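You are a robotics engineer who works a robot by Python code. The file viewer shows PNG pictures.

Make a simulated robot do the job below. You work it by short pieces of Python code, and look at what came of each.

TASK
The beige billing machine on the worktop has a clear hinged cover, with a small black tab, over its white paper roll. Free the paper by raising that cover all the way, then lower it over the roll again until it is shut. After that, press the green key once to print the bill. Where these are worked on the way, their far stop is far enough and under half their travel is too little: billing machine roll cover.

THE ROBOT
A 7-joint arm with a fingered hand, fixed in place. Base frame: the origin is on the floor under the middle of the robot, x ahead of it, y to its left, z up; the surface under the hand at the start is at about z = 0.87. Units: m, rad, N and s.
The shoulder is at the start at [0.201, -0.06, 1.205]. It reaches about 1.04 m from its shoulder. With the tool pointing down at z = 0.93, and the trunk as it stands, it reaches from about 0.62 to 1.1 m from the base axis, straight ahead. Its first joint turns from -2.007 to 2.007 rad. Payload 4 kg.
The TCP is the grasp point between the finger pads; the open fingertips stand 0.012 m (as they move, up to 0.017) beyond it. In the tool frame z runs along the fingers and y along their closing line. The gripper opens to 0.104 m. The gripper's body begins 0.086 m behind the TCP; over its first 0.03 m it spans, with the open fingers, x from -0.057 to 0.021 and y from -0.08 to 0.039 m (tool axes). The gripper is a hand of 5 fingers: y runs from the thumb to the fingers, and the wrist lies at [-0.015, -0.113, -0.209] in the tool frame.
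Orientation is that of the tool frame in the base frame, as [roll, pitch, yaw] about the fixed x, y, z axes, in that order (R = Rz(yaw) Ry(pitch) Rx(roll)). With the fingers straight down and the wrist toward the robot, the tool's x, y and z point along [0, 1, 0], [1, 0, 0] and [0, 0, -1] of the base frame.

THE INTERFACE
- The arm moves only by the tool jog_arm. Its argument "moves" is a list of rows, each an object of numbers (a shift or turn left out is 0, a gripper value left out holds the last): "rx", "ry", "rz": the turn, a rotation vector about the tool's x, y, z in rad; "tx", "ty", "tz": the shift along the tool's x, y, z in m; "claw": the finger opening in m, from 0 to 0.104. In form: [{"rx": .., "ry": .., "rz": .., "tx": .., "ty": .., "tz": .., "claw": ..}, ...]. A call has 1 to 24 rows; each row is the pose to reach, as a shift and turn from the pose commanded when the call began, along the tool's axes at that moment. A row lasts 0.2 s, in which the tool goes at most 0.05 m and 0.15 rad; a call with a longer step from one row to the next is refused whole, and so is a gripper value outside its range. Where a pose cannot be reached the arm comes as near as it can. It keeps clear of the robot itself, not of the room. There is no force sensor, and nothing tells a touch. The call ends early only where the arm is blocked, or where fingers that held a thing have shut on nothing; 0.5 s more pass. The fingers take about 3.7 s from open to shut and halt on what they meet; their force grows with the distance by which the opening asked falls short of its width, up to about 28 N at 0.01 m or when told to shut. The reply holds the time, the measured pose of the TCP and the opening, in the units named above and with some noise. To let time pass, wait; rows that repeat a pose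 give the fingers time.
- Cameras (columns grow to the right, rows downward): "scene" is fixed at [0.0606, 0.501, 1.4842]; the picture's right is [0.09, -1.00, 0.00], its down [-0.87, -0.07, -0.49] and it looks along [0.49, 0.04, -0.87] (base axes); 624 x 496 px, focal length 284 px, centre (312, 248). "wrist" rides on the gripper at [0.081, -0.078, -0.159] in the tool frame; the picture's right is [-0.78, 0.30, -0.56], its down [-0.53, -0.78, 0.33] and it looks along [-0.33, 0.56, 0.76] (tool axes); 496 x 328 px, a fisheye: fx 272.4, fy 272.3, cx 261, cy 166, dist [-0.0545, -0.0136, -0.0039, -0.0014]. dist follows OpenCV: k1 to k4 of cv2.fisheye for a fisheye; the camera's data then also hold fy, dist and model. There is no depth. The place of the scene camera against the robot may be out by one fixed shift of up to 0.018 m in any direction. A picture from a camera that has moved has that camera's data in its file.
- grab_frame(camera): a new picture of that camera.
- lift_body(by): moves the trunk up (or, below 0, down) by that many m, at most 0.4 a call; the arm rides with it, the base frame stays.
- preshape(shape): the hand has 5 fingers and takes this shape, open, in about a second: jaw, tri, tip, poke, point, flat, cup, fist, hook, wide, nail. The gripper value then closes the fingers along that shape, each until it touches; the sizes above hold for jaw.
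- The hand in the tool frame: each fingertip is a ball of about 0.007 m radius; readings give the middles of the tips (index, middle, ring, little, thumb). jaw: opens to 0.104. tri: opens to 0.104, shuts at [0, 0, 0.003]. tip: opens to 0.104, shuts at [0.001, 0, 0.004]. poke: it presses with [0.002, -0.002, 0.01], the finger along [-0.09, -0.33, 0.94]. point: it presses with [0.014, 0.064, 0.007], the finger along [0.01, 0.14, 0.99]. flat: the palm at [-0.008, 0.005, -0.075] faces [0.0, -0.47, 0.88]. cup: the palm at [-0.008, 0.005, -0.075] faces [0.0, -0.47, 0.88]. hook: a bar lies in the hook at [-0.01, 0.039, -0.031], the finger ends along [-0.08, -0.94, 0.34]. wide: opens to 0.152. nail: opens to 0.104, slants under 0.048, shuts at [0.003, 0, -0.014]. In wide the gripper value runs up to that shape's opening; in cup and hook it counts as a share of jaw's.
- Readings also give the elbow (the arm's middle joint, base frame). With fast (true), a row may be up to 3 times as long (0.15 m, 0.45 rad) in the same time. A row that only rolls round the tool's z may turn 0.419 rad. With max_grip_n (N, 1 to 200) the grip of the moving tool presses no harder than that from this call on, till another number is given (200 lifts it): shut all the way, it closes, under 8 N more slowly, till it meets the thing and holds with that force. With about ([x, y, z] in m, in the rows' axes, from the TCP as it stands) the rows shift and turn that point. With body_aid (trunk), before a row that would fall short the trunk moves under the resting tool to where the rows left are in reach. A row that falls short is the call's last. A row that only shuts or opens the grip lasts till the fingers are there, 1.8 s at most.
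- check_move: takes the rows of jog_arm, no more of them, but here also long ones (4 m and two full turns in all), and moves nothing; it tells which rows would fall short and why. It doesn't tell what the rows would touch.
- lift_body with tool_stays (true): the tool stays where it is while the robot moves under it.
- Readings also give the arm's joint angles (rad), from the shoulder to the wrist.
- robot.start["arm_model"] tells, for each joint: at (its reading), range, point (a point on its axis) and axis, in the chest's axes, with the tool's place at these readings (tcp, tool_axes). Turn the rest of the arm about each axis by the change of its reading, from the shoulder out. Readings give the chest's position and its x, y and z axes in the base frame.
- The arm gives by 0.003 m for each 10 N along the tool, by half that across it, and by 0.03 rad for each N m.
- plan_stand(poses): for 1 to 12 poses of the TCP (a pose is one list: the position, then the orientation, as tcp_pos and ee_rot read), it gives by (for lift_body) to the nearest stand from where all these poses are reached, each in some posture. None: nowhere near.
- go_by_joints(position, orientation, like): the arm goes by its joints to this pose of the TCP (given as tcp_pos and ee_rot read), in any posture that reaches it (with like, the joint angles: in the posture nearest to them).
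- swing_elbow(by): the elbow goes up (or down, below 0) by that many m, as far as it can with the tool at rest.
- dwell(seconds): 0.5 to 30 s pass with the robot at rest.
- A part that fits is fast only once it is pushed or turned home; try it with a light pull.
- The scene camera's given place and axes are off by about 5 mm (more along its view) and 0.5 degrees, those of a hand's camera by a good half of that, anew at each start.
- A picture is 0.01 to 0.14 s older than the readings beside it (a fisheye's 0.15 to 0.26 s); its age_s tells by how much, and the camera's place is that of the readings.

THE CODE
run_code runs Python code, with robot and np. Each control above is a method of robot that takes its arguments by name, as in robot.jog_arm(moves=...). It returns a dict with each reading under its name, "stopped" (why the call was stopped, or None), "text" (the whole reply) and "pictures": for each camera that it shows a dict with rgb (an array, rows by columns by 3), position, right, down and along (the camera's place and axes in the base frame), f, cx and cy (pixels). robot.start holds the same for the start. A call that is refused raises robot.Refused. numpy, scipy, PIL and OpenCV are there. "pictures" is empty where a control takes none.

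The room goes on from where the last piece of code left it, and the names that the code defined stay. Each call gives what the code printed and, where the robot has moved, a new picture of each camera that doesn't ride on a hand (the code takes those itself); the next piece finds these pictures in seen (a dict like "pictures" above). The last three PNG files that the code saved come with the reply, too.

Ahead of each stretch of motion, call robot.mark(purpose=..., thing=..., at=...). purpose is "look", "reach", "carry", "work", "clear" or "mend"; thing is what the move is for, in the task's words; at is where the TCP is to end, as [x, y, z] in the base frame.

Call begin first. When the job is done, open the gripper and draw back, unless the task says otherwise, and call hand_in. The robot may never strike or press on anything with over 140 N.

Request:
begin()

```text
The code runs in /workdir/runs/start0.
time_s: 0.0
tcp_pos: [0.0758, 0.4418, 1.2471]
ee_rot: [3.141, 0.001, 1.573]
width: 0.1036
shape: jaw
fingertips: [[0.0052, 0.0586, 0.0029], [-0.0112, 0.0598, 0.0041], [-0.0282, 0.0592, -0.0003], [-0.0428, 0.0567, -0.0188], [-0.0005, -0.0586, 0.0022]]
joint angles: [-1.96, 0.361, 0.089, 1.672, -0.599, 1.47, 2.222]
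elbow: [0.1233, 0.1128, 1.5846]
trunk travel left (down, up): [-0.74, 0.17]
chest position: [0.2003, 0.0012, 1.205]
chest axes: [[1.0, -0.0002, -0.0003], [0.0002, 1.0, -0.0006], [0.0003, 0.0006, 1.0]]
at 0 s; pictures: scene
```

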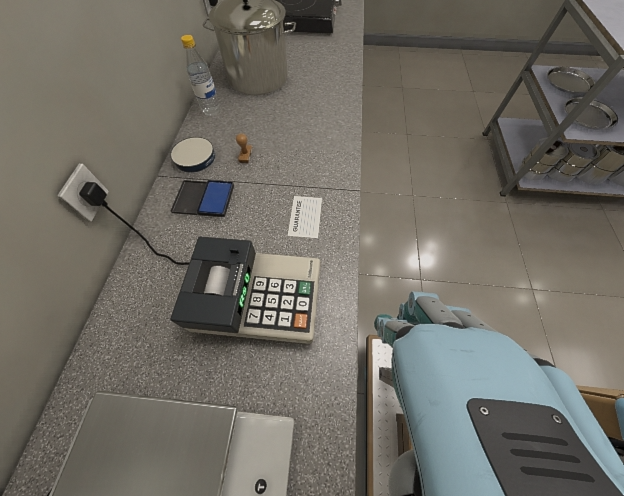

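```python
from PIL import Image
import cv2
print(robot.start.keys())
print(robot.start['text'])
print(robot.start['arm_model'])
s=robot.grab_frame(camera='scene')['pictures']['scene']
w=robot.grab_frame(camera='wrist')['pictures']['wrist']
for p in (s,w): print({k:v for k,v in p.items() if k!='rgb'})
Image.fromarray(s['rgb']).crop((150,215,350,365)).resize((1200,900),Image.LANCZOS).save('s.png')
Image.fromarray(w['rgb']).resize((992,656),Image.LANCZOS).save('w.png')
```

```text
dict_keys(['stopped', 'text', 'time_s', 'tcp_pos', 'ee_rot', 'width', 'shape', 'fingertips', 'joint angles', 'elbow', 'trunk travel left (down, up)', 'chest position', 'chest axes', 'pictures', 'arm_model'])
time_s: 0.0
tcp_pos: [0.0758, 0.4418, 1.2471]
ee_rot: [3.141, 0.001, 1.573]
width: 0.1036
shape: jaw
fingertips: [[0.0052, 0.0586, 0.0029], [-0.0112, 0.0598, 0.0041], [-0.0282, 0.0592, -0.0003], [-0.0428, 0.0567, -0.0188], [-0.0005, -0.0586, 0.0022]]
joint angles: [-1.96, 0.361, 0.089, 1.672, -0.599, 1.47, 2.222]
elbow: [0.1233, 0.1128, 1.5846]
trunk travel left (down, up): [-0.74, 0.17]
chest position: [0.2003, 0.0012, 1.205]
chest axes: [[1.0, -0.0002, -0.0003], [0.0002, 1.0, -0.0006], [0.0003, 0.0006, 1.0]]
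{'at': [-1.96, 0.36076, 0.08849, 1.67168, -0.59847, 1.46887, 2.22128], 'range': [[-1.95477, 1.95477], [-0.31416, 2.70526], [-2.56563, 2.56563], [0.03491, 2.56563], [-2.86234, 2.86234], [-2.00713, 2.00713], [-3.00197, 3.00197]], 'point': [[-0.0003, -0.0606, -0.0996], [-0.0003, -0.0607, 0.0004], [-0.0174, -0.0192, 0.1194], [-0.0746, 0.1108, 0.3831], [-0.1322, 0.2224, 0.3656], [-0.2395, 0.4249, 0.2521], [-0.1974, 0.4249, 0.1962]], 'axis': [[0.0003, 0.0006, -1.0], [-0.9252, -0.3794, -0.0005], [-0.1342, 0.3261, 0.9358], [-0.8902, -0.4545, 0.0307], [-0.4196, 0.7919, -0.4438], [-0.6356, -0.6053, -0.4792], [0.602, -0.0001, -0.7985]], 'slides': [False, False, False, False, False, False, False], 'tcp': [-0.126, 0.4399, 0.0429], 'tool_axes': [[0.0003, 1.0, 0.0001], [1.0, -0.0003, 0.0003], [0.0003, 0.0001, -1.0]]}
{'position': array([0.0606, 0.501 , 1.4842]), 'right': array([ 0.086 , -0.9963,  0.    ]), 'down': array([-0.8679, -0.0749, -0.4911]), 'along': array([ 0.4893,  0.0422, -0.8711]), 'f': 283.6, 'cx': 312.0, 'cy': 248.0, 'age_s': 0.051}
{'position': array([-0.0029,  0.5231,  1.4061]), 'right': array([ 0.2965, -0.7759,  0.5569]), 'down': array([-0.7779, -0.5345, -0.3305]), 'along': array([ 0.554 , -0.3352, -0.762 ]), 'f': 272.4, 'cx': 261.0, 'cy': 166.0, 'fy': 272.3, 'dist': array([-0.0545, -0.0136, -0.0039, -0.0014]), 'model': 'fisheye', 'age_s': 0.204}
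at 0 s; pictures: s.png, w.png
```

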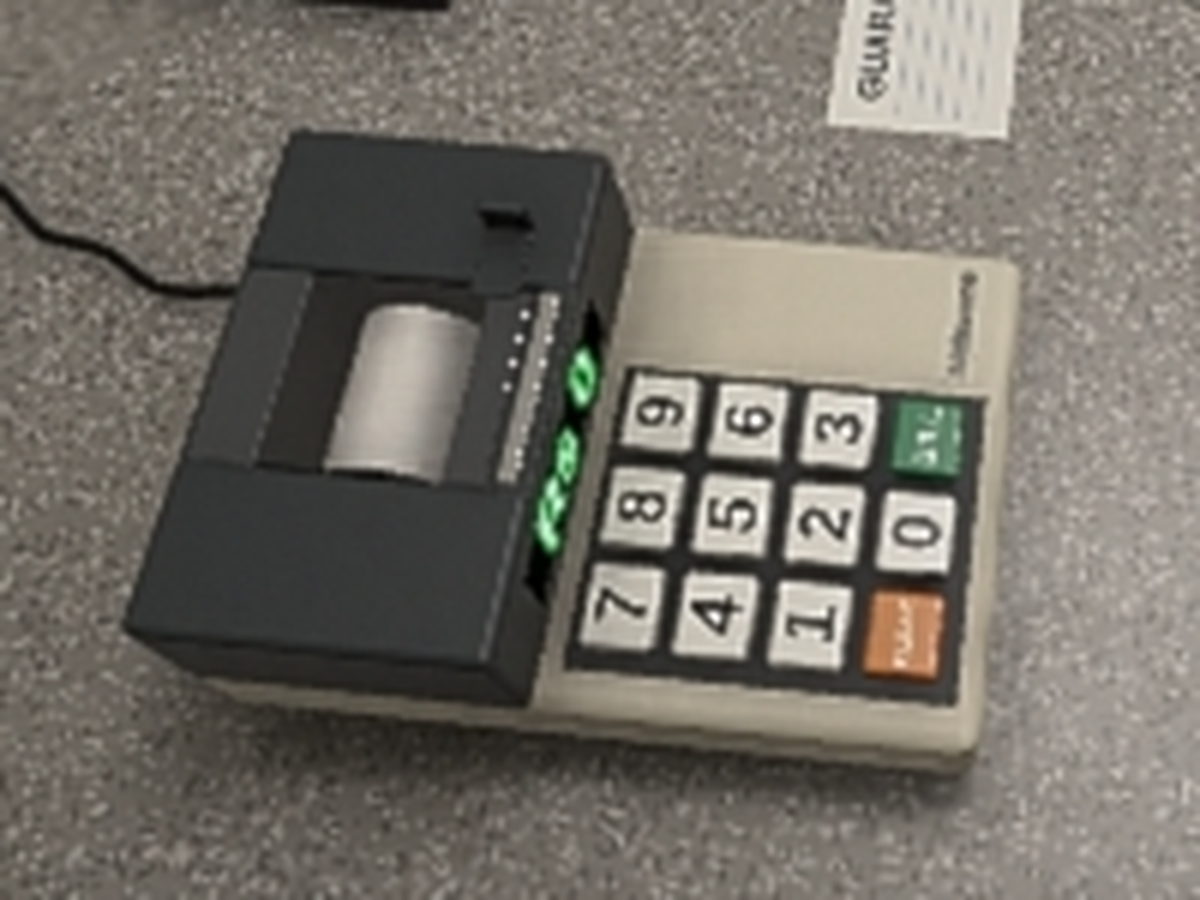

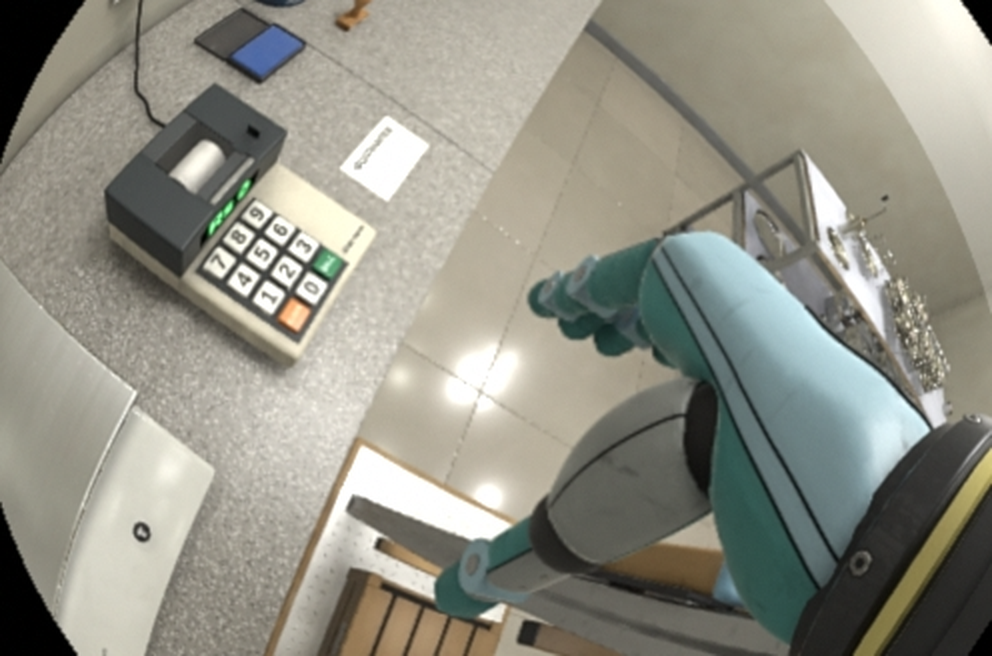

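```python
from scipy.spatial.transform import Rotation as Rot
def avg(cam,n=8):
    ps=[robot.grab_frame(camera=cam)['pictures'][cam] for _ in range(n)]
    p=dict(ps[-1]); p['rgb']=np.mean([q['rgb'].astype(float) for q in ps],0)
    for k in ('position','right','down','along'): p[k]=np.mean([q[k] for q in ps],0)
    return p
def crop(p,box,sc,name,gamma=1.0):
    a=np.clip(255*(np.asarray(p['rgb'],float)/255)**gamma,0,255).astype(np.uint8)
    Image.fromarray(a).crop(box).resize(((box[2]-box[0])*sc,(box[3]-box[1])*sc),Image.BICUBIC).save(name)
def ray(p,u,v):
    if p.get('model')=='fisheye':
        K=np.array([[p['f'],0,p['cx']],[0,p['fy'],p['cy']],[0,0,1.]])
        x,y=cv2.fisheye.undistortPoints(np.array([[[u,v]]],float),K,np.array(p['dist']))[0,0]
    else: x,y=(u-p['cx'])/p['f'],(v-p['cy'])/p['f']
    d=x*p['right']+y*p['down']+p['along']; return d/np.linalg.norm(d)
def onz(p,u,v,z):
    d=ray(p,u,v); return p['position']+d*(z-p['position'][2])/d[2]
def proj(p,X):
    X=np.atleast_2d(X)-p['position']; c=np.stack([X@p['right'],X@p['down'],X@p['along']],1)
    if p.get('model')=='fisheye':
        r=np.hypot(c[:,0],c[:,1]); th=np.arctan2(r,c[:,2]); k=p['dist']
        td=th*(1+k[0]*th**2+k[1]*th**4+k[2]*th**6+k[3]*th**8)
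        return np.stack([p['cx']+p['f']*td*c[:,0]/r,p['cy']+p['fy']*td*c[:,1]/r],1)
    return np.stack([p['cx']+p['f']*c[:,0]/c[:,2],p['cy']+p['f']*c[:,1]/c[:,2]],1)
def tri(obs):
    A=np.zeros((3,3));b=np.zeros(3)
    for p,u,v in obs:
        d=ray(p,u,v);M=np.eye(3)-np.outer(d,d);A+=M;b+=M@p['position']
    X=np.linalg.solve(A,b); return X,[ (proj(p,X)[0]-[u,v]).round(1) for p,u,v in obs]
np.set_printoptions(precision=4,suppress=True)
S0=avg('scene',12);W0=avg('wrist',12)
crop(S0,(165,230,265,340),10,'s.png',0.6)
crop(W0,(45,35,155,145),10,'w.png',0.6)
```

```text
at 0 s; pictures: s.png, w.png
```

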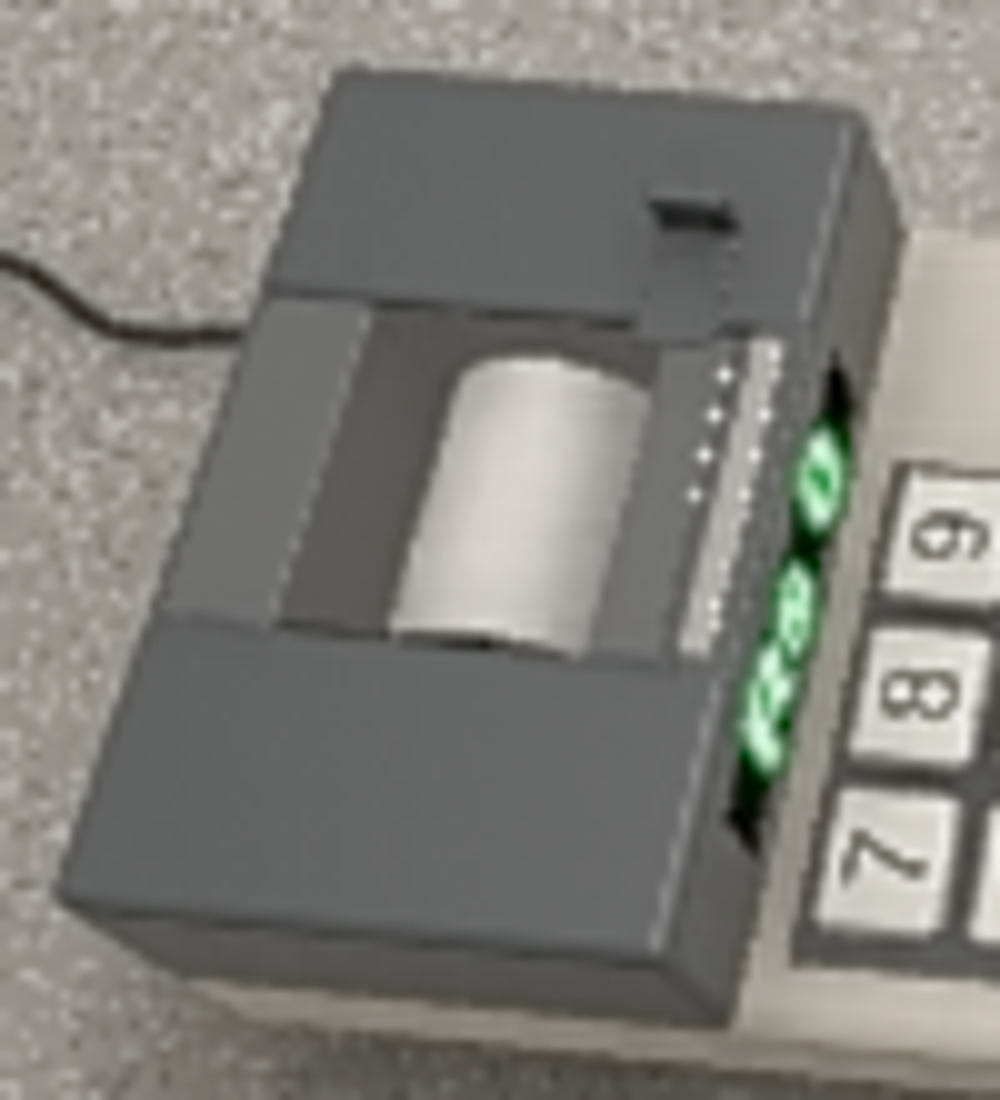

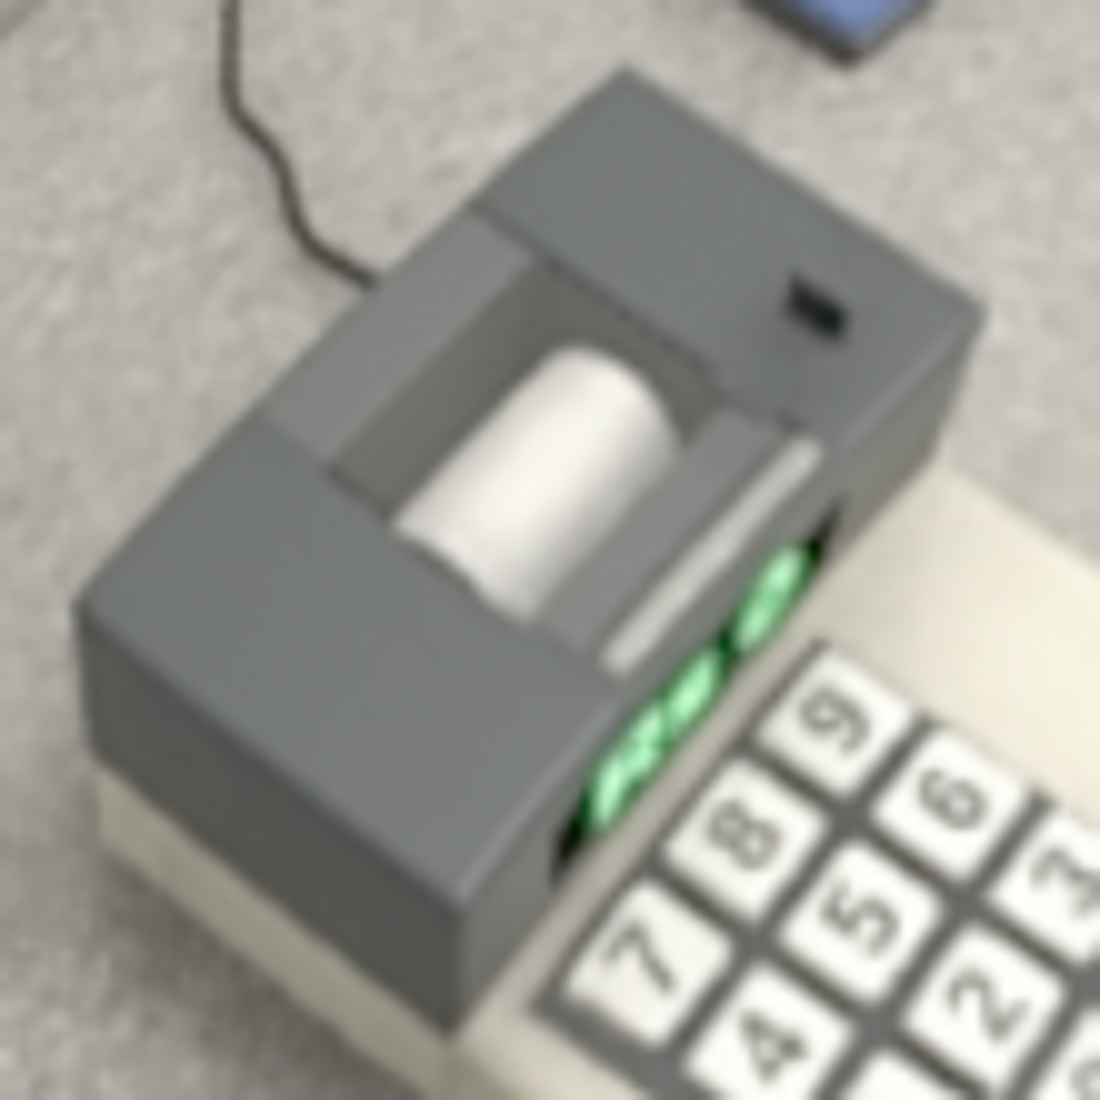

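```python
def cs(x,y,box,sc): return (box[0]+(x+.5)/sc-.5, box[1]+(y+.5)/sc-.5)
bs=(165,230);bw=(45,35)
pairs={'backR':((342,68),(627,66)),'frontR':((858,108),(983,303)),'frontL':((660,958),(458,910)),'backL':((57,893),(75,603)),'tab':((692,215),(815,308)),'wellBR':((372,310),(535,255)),'wellBL':((277,622),(328,470)),'key9':((950,535),(835,720)),'key7':((885,862),(645,962)),'tearR':((765,340),(808,442)),'tearL':((695,655),(612,668))}
for k,(a,b) in pairs.items():
    print(k,*tri([(S0,*cs(*a,bs,10)),(W0,*cs(*b,bw,10))]))
print('green',*tri([(S0,304.2,287.6),(W0,163.8,131.6)]))
print('card',*tri([(S0,322,198),(W0,214.5,72.5)]),*tri([(S0,288,235.5),(W0,169.5,84)]))
for uv in [(360,100),(358,300),(357,480),(322,198),(100,280),(190,110)]: print(uv,onz(S0,*uv,0.87))
```

```text
backR [0.3613 0.7728 0.9627] [array([-0.1, -0. ]), array([0., 0.])]
frontR [0.3604 0.6606 0.9638] [array([-0.6, -0.1]), array([0.4, 0.4])]
frontL [0.175  0.6554 0.9797] [array([0.1, 0. ]), array([-0.1, -0. ])]
backL [0.1792 0.7694 0.9709] [array([0.5, 0. ]), array([-0.3, -0.2])]
tab [0.3249 0.6847 0.9766] [array([-0.2, -0. ]), array([0.1, 0.1])]
wellBR [0.3002 0.7454 0.9718] [array([0.1, 0. ]), array([-0.1, -0. ])]
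wellBL [0.2337 0.7449 0.9706] [array([0.5, 0. ]), array([-0.3, -0.2])]
key9 [0.28   0.6319 0.926 ] [array([-0.3, -0.1]), array([0.2, 0.2])]
key7 [0.2069 0.6297 0.9368] [array([-0.3, -0.1]), array([0.2, 0.2])]
tearR [0.3    0.6652 0.9727] [array([-0.2, -0. ]), array([0.1, 0.2])]
tearL [0.2316 0.6626 0.9778] [array([-0.1, -0. ]), array([0., 0.])]
green [0.2761 0.5371 0.9312] [array([-0.6, -0.2]), array([0.4, 0.5])]
card [0.5806 0.5204 0.8528] [array([-1. , -0.3]), array([0.7, 0.7])] [0.4446 0.5995 0.8579] [array([-1. , -0.2]), array([0.7, 0.7])]
(360, 100) [1.0164 0.4137 0.87  ]
(358, 300) [0.2805 0.4159 0.87  ]
(357, 480) [-0.0393  0.4155  0.87  ]
(322, 198) [0.5658 0.5169 0.87  ]
(100, 280) [0.2774 1.0171 0.87  ]
(190, 110) [0.9104 0.9939 0.87  ]
at 0 s; pictures: none, as the robot has not moved
```

```python
from scipy.spatial.transform import Slerp
def meas(n=8):
    rs=[robot.grab_frame(camera='wrist') for _ in range(n)]
    P=np.mean([r['tcp_pos'] for r in rs],0); R=Rot.from_euler('xyz',[r['ee_rot'] for r in rs]).mean()
    return P,R,rs[-1]
r=robot.grab_frame(camera='wrist'); print(r['text'])
am=robot.start['arm_model']
def fk(q,chest=np.array([0.2003,0.0012,1.205])):
    T=np.eye(4); pts=[]
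    for i in range(7):
        a=np.array(am['axis'][i]);p=np.array(am['point'][i])
        pts.append(T[:3,:3]@p+T[:3,3]+chest)
        Ri=Rot.from_rotvec(a/np.linalg.norm(a)*(q[i]-am['at'][i])).as_matrix()
        Ti=np.eye(4);Ti[:3,:3]=Ri;Ti[:3,3]=p-Ri@p;T=T@Ti
    return T[:3,:3]@np.array(am['tcp'])+T[:3,3]+chest, T[:3,:3]@np.array(am['tool_axes']).T, np.array(pts)
print(fk(am['at']))
```

```text
taken
(array([0.0743, 0.4411, 1.2479]), array([[ 0.0003,  1.    ,  0.0003],
       [ 1.    , -0.0003,  0.0001],
       [ 0.0001,  0.0003, -1.    ]]), array([[ 0.2   , -0.0594,  1.1054],
       [ 0.2   , -0.0595,  1.2054],
       [ 0.1829, -0.018 ,  1.3244],
       [ 0.1257,  0.112 ,  1.5881],
       [ 0.0681,  0.2236,  1.5706],
       [-0.0392,  0.4261,  1.4571],
       [ 0.0029,  0.4261,  1.4012]]))
at 0 s; pictures: none, as the robot has not moved
```

```python
Pc=np.array([0.075,0.4414,1.2475]); Rc=Rot.from_matrix(np.array([[0,1,0],[1,0,0],[0,0,-1.]]).T)
R0=Rc
print(W0['position'])
def rows_for(poses,claws=None):
    rows=[]
    for i,(P,R) in enumerate(poses):
        t=Rc.inv().apply(np.asarray(P)-Pc); rv=(Rc.inv()*R).as_rotvec()
        d=dict(rx=rv[0],ry=rv[1],rz=rv[2],tx=t[0],ty=t[1],tz=t[2])
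        if claws is not None:
            c=claws[i] if hasattr(claws,'__len__') else claws
            if c is not None: d['claw']=c
        rows.append({k:float(v) for k,v in d.items()})
    return rows
def line(P,R,step=0.03,rstep=0.1,P0=None,Rs=None,ease=True,nmin=1):
    P0=Pc if P0 is None else np.asarray(P0); Rs=Rc if Rs is None else Rs; P=np.asarray(P,float)
    n=max(nmin,int(np.ceil(max(np.linalg.norm(P-P0)/step,(Rs.inv()*R).magnitude()/rstep))))
    sl=Slerp([0,1],Rot.concatenate([Rs,R])); out=[]
    for i in range(1,n+1):
        s=i/n
        if ease: s=0.4*s+0.6*(s*s*(3-2*s))
        out.append((P0+(P-P0)*s,sl(min(s,1))))
    return out
def run(poses,claws=None,**kw):
    global Pc,Rc,last
    last=robot.jog_arm(moves=rows_for(poses,claws),**kw)
    Pc,Rc=np.array(poses[-1][0],float),poses[-1][1]
    print(last['text']); print('cmd',Pc,Rc.as_euler('xyz'),'stopped:',last['stopped'])
    return last
def chk(poses): print(robot.check_move(moves=rows_for(poses))['text'])
chk(line([0.27,0.64,1.10],R0)+[([0.325,0.685,1.03],R0),([0.325,0.685,0.985],R0)])
```

```text
[-0.0029  0.5231  1.4061]
would fall short: row 1, 2, 3, 4, 5, 6, 7, 8, 9, 10, 11, 12, 13 (row 1: the arm would meet the robot's body; short by 0.015 m and 0.0 rad; another posture of the arm reaches the last pose; with body_aid the robot looks for a place from which the rows are in reach)
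fingertips at the last pose, as now bent (base frame): [[0.383, 0.69, 0.982], [0.384, 0.673, 0.981], [0.384, 0.656, 0.985], [0.382, 0.641, 1.004], [0.266, 0.684, 0.983]]
at 0 s; pictures: scene
```

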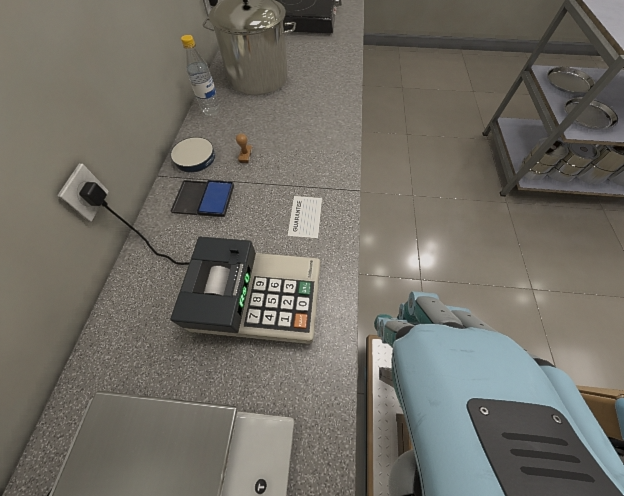

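```python
def chk(poses,pr=True):
    t=robot.check_move(moves=rows_for(poses))['text'].split('\nfingertips')[0]
    if pr: print(t)
    return t
for d in [(0,0,0),(.02,0,0),(0,.02,0),(0,0,-.02),(0,0,.02),(-.02,0,0),(0,-.02,0),(.1,0,0),(.1,.1,0),(.2,.2,0),(.2,.2,-.15),(.25,.24,-.26)]:
    print(d,chk([(Pc+d,R0)],False))
for yaw in (90,120,150,180):
    print(yaw,robot.plan_stand(poses=[[.325,.685,.985,np.pi,0,np.radians(yaw)],[.276,.537,.93,np.pi,0,np.radians(yaw)]])['text'])
```

```text
(0, 0, 0) every row is in reach
(0.02, 0, 0) would fall short: row 1 (row 1: the arm would meet the robot's body; short by 0.019 m and 0.0 rad; the last pose is in reach with the trunk moved by -0.05 m; with body_aid the robot looks for a place from which the rows are in reach)
(0, 0.02, 0) would fall short: row 1 (row 1: the arm would meet the robot's body; short by 0.01 m and 0.0 rad; another posture of the arm reaches the last pose; with body_aid the robot looks for a place from which the rows are in reach)
(0, 0, -0.02) would fall short: row 1 (row 1: the arm would meet the robot's body; short by 0.017 m and 0.0 rad; the last pose is in reach with the trunk moved by -0.05 m; with body_aid the robot looks for a place from which the rows are in reach)
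(0, 0, 0.02) every row is in reach
(-0.02, 0, 0) every row is in reach
(0, -0.02, 0) every row is in reach
(0.1, 0, 0) would fall short: row 1 (row 1: the arm would meet the robot's body; short by 0.098 m and 0.0 rad; another posture of the arm reaches the last pose; with body_aid the robot looks for a place from which the rows are in reach)
(0.1, 0.1, 0) would fall short: row 1 (row 1: the arm would meet the robot's body; short by 0.14 m and 0.0 rad; another posture of the arm reaches the last pose; with body_aid the robot looks for a place from which the rows are in reach)
(0.2, 0.2, 0) would fall short: row 1 (row 1: the arm would meet the robot's body; short by 0.281 m and 0.0 rad; another posture of the arm reaches the last pose; with body_aid the robot looks for a place from which the rows are in reach)
(0.2, 0.2, -0.15) would fall short: row 1 (row 1: the arm would meet the robot's body; short by 0.318 m and 0.0 rad; another posture of the arm reaches the last pose; with body_aid the robot looks for a place from which the rows are in reach)
(0.25, 0.24, -0.26) would fall short: row 1 (row 1: the arm would meet the robot's body; short by 0.431 m and 0.0 rad; another posture of the arm reaches the last pose; with body_aid the robot looks for a place from which the rows are in reach)
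90 by: 0.0
120 by: -0.1
150 by: 0.0
180 by: 0.0
at 0 s; pictures: scene
```

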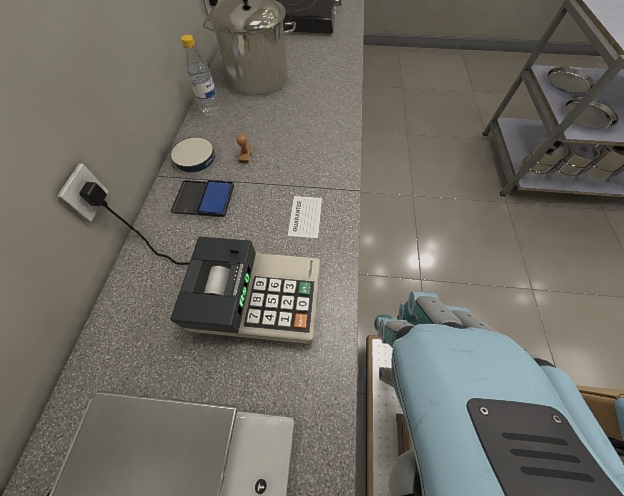

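```python
def Ry_(yaw): return Rot.from_euler('xyz',[np.pi,0,np.radians(yaw)])
for yaw in (110,135,160,180):
    print(yaw,chk(line([0.30,0.64,1.10],Ry_(yaw),rstep=0.1),False))
for w in [(0,0,.05),(.05,0,.05),(.05,-.05,0),(.1,-.05,.05),(0,.05,.05),(.1,0,.1)]:
    print(w,chk([(Pc+w,R0),([0.30,0.64,1.10],R0)],False))
from scipy.optimize import least_squares
lo,hi=np.array(am['range']).T
def ik(P,R,q0,chest=np.array([0.2003,0.0012,1.205]),w=0.003,fix=None):
    Rm=R.as_matrix()
    def f(q):
        p,r,_=fk(q,chest); e=[p-P,0.3*Rot.from_matrix(r@Rm.T).as_rotvec(),w*(q-q0)]
        if fix: e.append([q[fix[0]]-fix[1]])
        return np.concatenate(e)
    s=least_squares(f,np.clip(q0,lo+1e-3,hi-1e-3),bounds=(lo,hi)); return s.x,np.linalg.norm(s.fun[:6])
q0=np.array(am['at'])
for yaw in (90,135,180):
  for j3 in (-1.0,-0.5,0,0.5,1.0):
    q,e=ik(np.array([.325,.685,.985]),Ry_(yaw),q0,fix=(2,j3)); print(yaw,q.round(2),round(e,4),fk(q)[2][3])
```

```text
110 would fall short: row 1, 2, 3, 4, 5, 6, 7, 8, 9, 10, 11, 12 (row 1: the arm would meet the robot's body; short by 0.014 m and 0.017 rad; another posture of the arm reaches the last pose; with body_aid the robot looks for a place from which the rows are in reach)
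135 would fall short: row 1, 2, 3, 4, 5, 6, 7, 8, 9, 10, 11, 12 (row 1: the arm would meet the robot's body; short by 0.014 m and 0.035 rad; another posture of the arm reaches the last pose; with body_aid the robot looks for a place from which the rows are in reach)
160 would fall short: row 1, 2, 3, 4, 5, 6, 7, 8, 9, 10, 11, 12, 13 (row 1: the arm would meet the robot's body; short by 0.013 m and 0.052 rad; another posture of the arm reaches the last pose; with body_aid the robot looks for a place from which the rows are in reach)
180 would fall short: row 1, 2, 3, 4, 5, 6, 7, 8, 9, 10, 11, 12, 13, 14, 15, 16 (row 1: the arm would meet the robot's body; short by 0.009 m and 0.052 rad; another posture of the arm reaches the last pose; with body_aid the robot looks for a place from which the rows are in reach)
(0, 0, 0.05) would fall short: row 2 (row 2: the arm would meet the robot's body; short by 0.315 m and 0.0 rad; another posture of the arm reaches the last pose; with body_aid the robot looks for a place from which the rows are in reach)
(0.05, 0, 0.05) would fall short: row 2 (row 2: the arm would meet the robot's body; short by 0.225 m and 0.0 rad; another posture of the arm reaches the last pose; with body_aid the robot looks for a place from which the rows are in reach)
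(0.05, -0.05, 0) would fall short: row 1, 2 (row 1: the arm would meet the robot's body; short by 0.068 m and 0.0 rad; another posture of the arm reaches the last pose; with body_aid the robot looks for a place from which the rows are in reach)
(0.1, -0.05, 0.05) would fall short: row 1, 2 (row 1: the arm would meet the robot's body; short by 0.12 m and 0.0 rad; another posture of the arm reaches the last pose; with body_aid the robot looks for a place from which the rows are in reach)
(0, 0.05, 0.05) would fall short: row 2 (row 2: the arm would meet the robot's body; short by 0.287 m and 0.0 rad; another posture of the arm reaches the last pose; with body_aid the robot looks for a place from which the rows are in reach)
(0.1, 0, 0.1) would fall short: row 2 (row 2: the arm would meet the robot's body; short by 0.161 m and 0.0 rad; another posture of the arm reaches the last pose; with body_aid the robot looks for a place from which the rows are in reach)
90 [-1.95  1.31 -1.    1.04  0.36  1.03  1.38] 0.0049 [0.0757 0.338  1.2945]
90 [-1.79  1.14 -0.5   1.07 -0.23  0.99  1.69] 0.0001 [0.1328 0.335  1.3512]
90 [-1.56  1.09 -0.    1.07 -0.74  1.11  1.94] 0.0001 [0.2062 0.3341 1.368 ]
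90 [-1.32  1.14  0.5   1.07 -1.17  1.3   2.09] 0.0001 [0.2796 0.3327 1.3512]
90 [-1.14  1.3   1.    1.07 -1.6   1.56  2.14] 0.0001 [0.3429 0.3308 1.2981]
135 [-1.95  1.2  -1.    1.4  -1.95 -0.53  3.  ] 0.0375 [0.0803 0.3263 1.3405]
135 [-1.79  0.98 -0.5   1.44 -0.13  0.31  0.93] 0.0002 [0.1382 0.3078 1.4119]
135 [-1.49  0.92  0.    1.44 -1.01  0.47  1.55] 0.0001 [0.2305 0.3004 1.4311]
135 [-1.18  0.98  0.5   1.44 -1.45  0.74  1.72] 0.0001 [0.3225 0.2923 1.4119]
135 [-0.94  1.19  1.    1.44 -1.79  1.08  1.7 ] 0.0001 [0.4106 0.2836 1.3442]
180 [-1.92  1.17 -1.    1.48 -1.36 -0.79  1.82] 0.0001 [0.0963 0.3276 1.3496]
180 [-1.66  0.96 -0.5   1.48 -1.68 -0.45  1.79] 0.0001 [0.1855 0.309  1.4184]
180 [-1.35  0.9  -0.    1.48 -2.34 -0.18  2.17] 0.0005 [0.2774 0.2889 1.4378]
180 [-1.04  0.96  0.5   1.48 -1.01  0.23  0.58] 0.0003 [0.3689 0.2683 1.4185]
180 [-0.79  1.17  1.    1.48 -1.58  0.56  0.82] 0.0001 [0.4576 0.2474 1.3496]
at 0 s; pictures: scene
```

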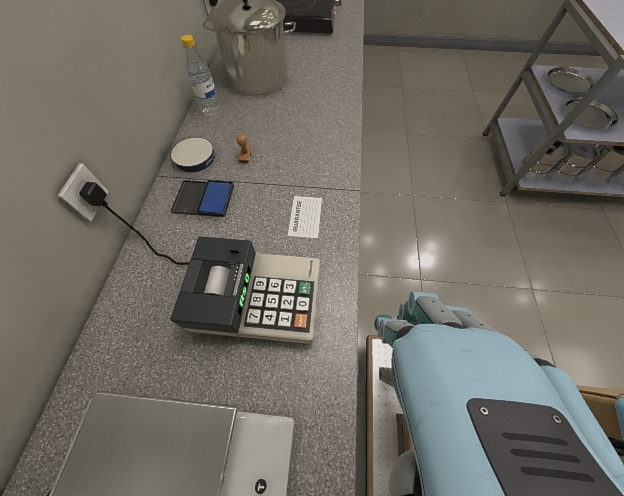

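```python
def Rt(t,yaw=0): return Rot.from_euler('z',yaw,degrees=True)*Rot.from_euler('x',t,degrees=True)*R0   # t>0: fingers lean to +y
print(Rt(20).as_matrix())
P1=np.array([.30,.58,1.08]);R1=Rt(15)
for j3 in (0.3,0.5,0.7,0.9):
    q,e=ik(P1,R1,q0,fix=(2,j3)); print(q.round(2),round(e,4),fk(q)[2][3])
q1,e=ik(P1,R1,q0,fix=(2,0.6))
for s in np.linspace(0,1,6):
    p,r,pts=fk(q0+(q1-q0)*s); print(p,r[:,2],pts[3])
for P,t in [((.325,.685,.985),15),((.325,.685,.985),0),((.325,.79,1.05),0),((.325,.79,1.05),-20),((.325,.79,1.05),-35)]:
    q,e=ik(np.array(P),Rt(t),q1,fix=(2,0.6)); print(P,t,q.round(2),round(e,4))
```

```text
[[ 0.      1.      0.    ]
 [ 0.9397  0.      0.342 ]
 [ 0.342   0.     -0.9397]]
[-1.38  0.65  0.3   1.75 -1.16  0.94  2.51] 0.0001 [0.2439 0.2254 1.5189]
[-1.24  0.69  0.5   1.75 -1.27  1.03  2.55] 0.0001 [0.2793 0.2274 1.51  ]
[-1.1   0.75  0.7   1.75 -1.37  1.15  2.59] 0.0001 [0.317  0.2302 1.4948]
[-0.99  0.84  0.9   1.75 -1.47  1.28  2.61] 0.0001 [0.3572 0.2342 1.4707]
[0.0743 0.4411 1.2479] [ 0.0003  0.0001 -1.    ] [0.1257 0.112  1.5881]
[0.1221 0.4811 1.2136] [ 0.0555  0.0529 -0.9971] [0.1437 0.1462 1.5741]
[0.1699 0.5148 1.1787] [ 0.0826  0.1004 -0.9915] [0.1711 0.177  1.5584]
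[0.2161 0.5422 1.1439] [ 0.0808  0.1478 -0.9857] [0.2069 0.2022 1.5413]
[0.2597 0.5637 1.1103] [ 0.052   0.1992 -0.9786] [0.2497 0.2199 1.5229]
[0.3  0.58 1.08] [-0.      0.2587 -0.966 ] [0.2978 0.2286 1.5034]
(0.325, 0.685, 0.985) 15 [-1.22  1.07  0.6   1.35 -1.44  1.13  2.47] 0.0
(0.325, 0.685, 0.985) 0 [-1.28  1.16  0.6   1.07 -1.26  1.35  2.11] 0.0001
(0.325, 0.79, 1.05) 0 [-1.5   1.43  0.6   0.21 -1.24  1.53  1.63] 0.0252
(0.325, 0.79, 1.05) -20 [-1.51  1.43  0.6   0.2  -1.26  1.69  1.44] 0.0822
(0.325, 0.79, 1.05) -35 [-1.52  1.45  0.6   0.2  -1.31  1.81  1.29] 0.1235
at 0 s; pictures: none, as the robot has not moved
```

```python
P1=np.array([.31,.60,1.06]);R1=Rt(20)
q1,e=ik(P1,R1,q0,fix=(2,0.7));print(q1,e)
robot.mark(purpose='reach',thing='black tab of the roll cover',at=P1.tolist())
last=robot.go_by_joints(position=P1.tolist(),orientation=R1.as_euler('xyz').tolist(),like=q1.tolist())
print(last['text']); Pc,Rc=P1,R1
W1=avg('wrist',10);S1=avg('scene',6)
crop(W1,(0,0,496,328),2,'w.png',0.8)
```

```text
[-1.0894  0.8033  0.7     1.749  -1.4937  1.1078  2.7053] 7.417742341646648e-05
time_s: 3.4
tcp_pos: [0.3103, 0.601, 1.0594]
ee_rot: [-3.139, -0.346, 1.573]
width: 0.1037
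shape: jaw
fingertips: [[0.0052, 0.0586, 0.0029], [-0.0112, 0.0598, 0.0041], [-0.0282, 0.0592, -0.0003], [-0.0428, 0.0567, -0.0188], [-0.0005, -0.0586, 0.0022]]
joint angles: [-1.115, 0.784, 0.66, 1.749, -1.466, 1.08, 2.695]
elbow: [0.3204, 0.2382, 1.482]
trunk travel left (down, up): [-0.74, 0.17]
chest position: [0.2011, 0.0014, 1.2037]
chest axes: [[1.0, 0.0, -0.0005], [0.0, 1.0, -0.0008], [0.0005, 0.0008, 1.0]]
at 3 s; pictures: scene, w.png
```

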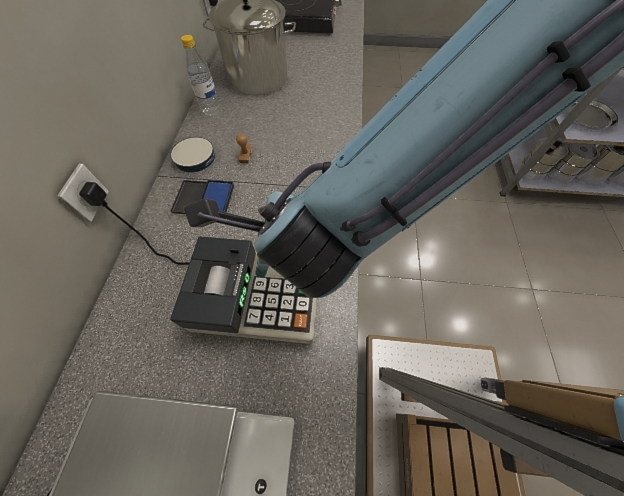

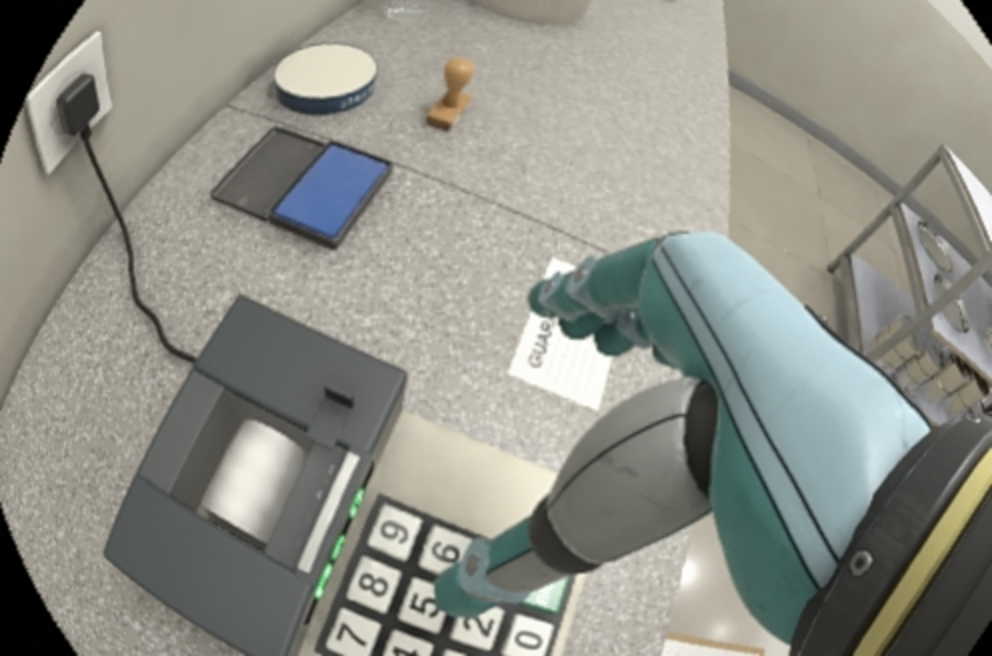

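```python
W1=avg('wrist',20)
crop(W1,(45,140,215,328),6,'w.png',0.7)
def crop2(p,box,sc,name,lo=20,hi=130):
    a=np.clip((np.asarray(p['rgb'],float)-lo)/(hi-lo)*255,0,255).astype(np.uint8)
    Image.fromarray(a).crop(box).resize(((box[2]-box[0])*sc,(box[3]-box[1])*sc),Image.BICUBIC).save(name)
crop2(W1,(135,180,195,240),16,'w2.png')
```

```text
at 3 s; pictures: w.png, w2.png
```

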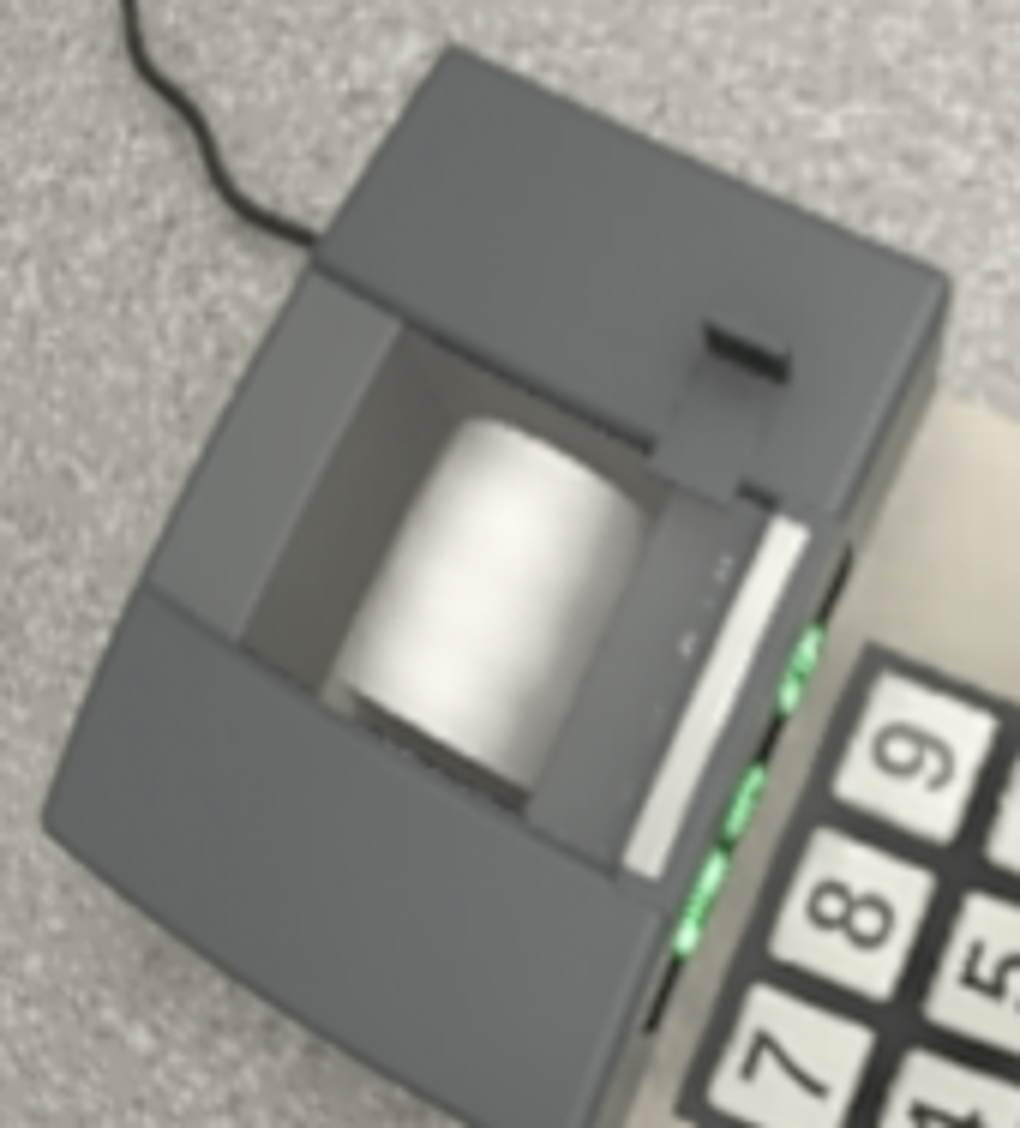

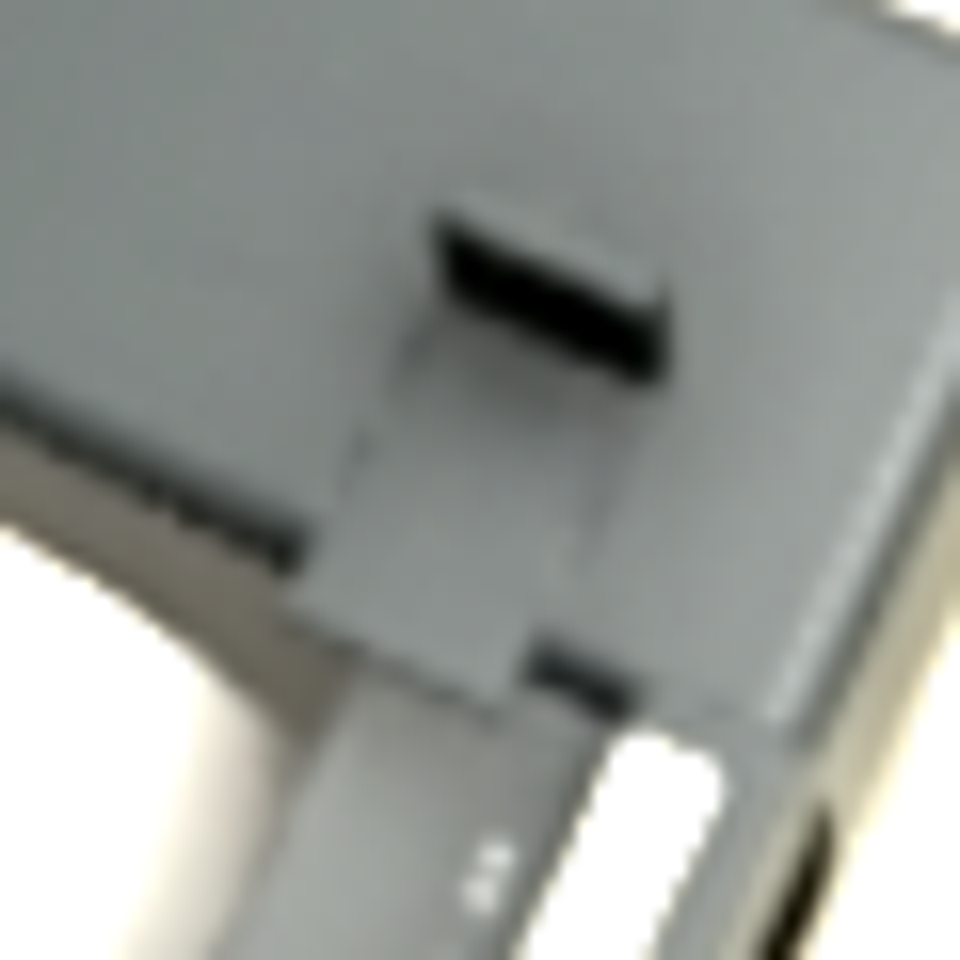

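```python
b1=(45,140);b2=(135,180)
p1={'backR':(452,43),'frontR':(946,277),'backL':(44,822),'wellBR':(402,325),'wellBL':(240,645),'key9':(912,757),'key7':(787,1075),'tearR':(793,523),'tearL':(641,872),'tab':(746,353)}
for k,c in p1.items():
    a,b=pairs[k]
    print(k,*tri([(W0,*cs(*b,bw,10)),(W1,*cs(*c,b1,6))]),'|',*tri([(S0,*cs(*a,bs,10)),(W1,*cs(*c,b1,6))]))
def ortho(p,z,x0,x1,y0,y1,res=0.0002,lo=20,hi=200,grid=0.01):
    xs=np.arange(x0,x1,res);ys=np.arange(y1,y0,-res);X,Y=np.meshgrid(xs,ys)
    uv=proj(p,np.stack([X.ravel(),Y.ravel(),np.full(X.size,z)],1)).astype(np.float32)
    im=cv2.remap(p['rgb'].astype(np.float32),uv[:,0].reshape(X.shape),uv[:,1].reshape(X.shape),cv2.INTER_CUBIC)
    im=np.ascontiguousarray(np.clip((im-lo)/(hi-lo)*255,0,255).astype(np.uint8))
    for x in np.arange(np.ceil(x0/grid)*grid,x1,grid):
        u=int(round((x-x0)/res));cv2.line(im,(u,0),(u,12),(255,0,0),1);cv2.putText(im,'%d'%round(x*1000),(u-14,26),0,0.4,(255,255,0),1)
    for y in np.arange(np.ceil(y0/grid)*grid,y1,grid):
        v=int(round((y1-y)/res));cv2.line(im,(0,v),(12,v),(255,0,0),1);cv2.putText(im,'%d'%round(y*1000),(14,v+4),0,0.4,(255,255,0),1)
    return im
Image.fromarray(ortho(W1,0.97,0.16,0.38,0.63,0.80)).save('o1.png')
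Image.fromarray(ortho(W0,0.97,0.16,0.38,0.63,0.80)).save('o0.png')
Image.fromarray(ortho(S0,0.97,0.16,0.38,0.63,0.80,hi=160)).save('os.png')
```

```text
backR [0.3612 0.7718 0.9624] [array([0.3, 0.3]), array([-0.7, -0.5])] | [0.3632 0.7736 0.9586] [array([0.4, 0.2]), array([-0.5, -0.6])]
frontR [0.3539 0.6572 0.9736] [array([1. , 0.1]), array([-2. ,  0.2])] | [0.3529 0.655  0.9773] [array([ 0.1, -0.2]), array([-0.3,  0.2])]
backL [0.1805 0.7689 0.9673] [array([0.4, 0.5]), array([-1.1, -0.7])] | [0.1802 0.7708 0.9652] [array([1.3, 0.3]), array([-1.5, -1.2])]
wellBR [0.3029 0.7455 0.9676] [array([0.5, 0.5]), array([-1.3, -0.7])] | [0.304  0.7476 0.9634] [array([1. , 0.1]), array([-1.4, -0.7])]
wellBL [0.2348 0.7439 0.9683] [array([0.3, 0.3]), array([-0.9, -0.5])] | [0.2347 0.7453 0.9671] [array([1.1, 0.1]), array([-1.5, -0.9])]
key9 [0.2792 0.6303 0.9291] [array([0.8, 0.2]), array([-1.6,  0.1])] | [0.2791 0.6294 0.9301] [array([ 0.4, -0.3]), array([-0.9,  0.3])]
key7 [0.2107 0.63   0.9302] [array([0.9, 0.3]), array([-1.8, -0.1])] | [0.2103 0.6297 0.9276] [array([ 0.9, -0.4]), array([-1.6,  0.2])]
tearR [0.3008 0.6633 0.9729] [array([1.1, 0.3]), array([-2.5, -0.2])] | [0.2995 0.6619 0.9765] [array([ 0.9, -0.6]), array([-1.9,  0.5])]
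tearL [0.2352 0.6625 0.9722] [array([0.9, 0.4]), array([-2. , -0.3])] | [0.2349 0.6627 0.9709] [array([ 1.1, -0.4]), array([-2.1,  0. ])]
tab [0.3229 0.6818 0.9801] [array([0.9, 0.3]), array([-2. , -0.3])] | [0.3199 0.679  0.9879] [array([ 0.6, -0.4]), array([-1.3,  0.3])]
at 3 s; pictures: o1.png, o0.png, os.png
```

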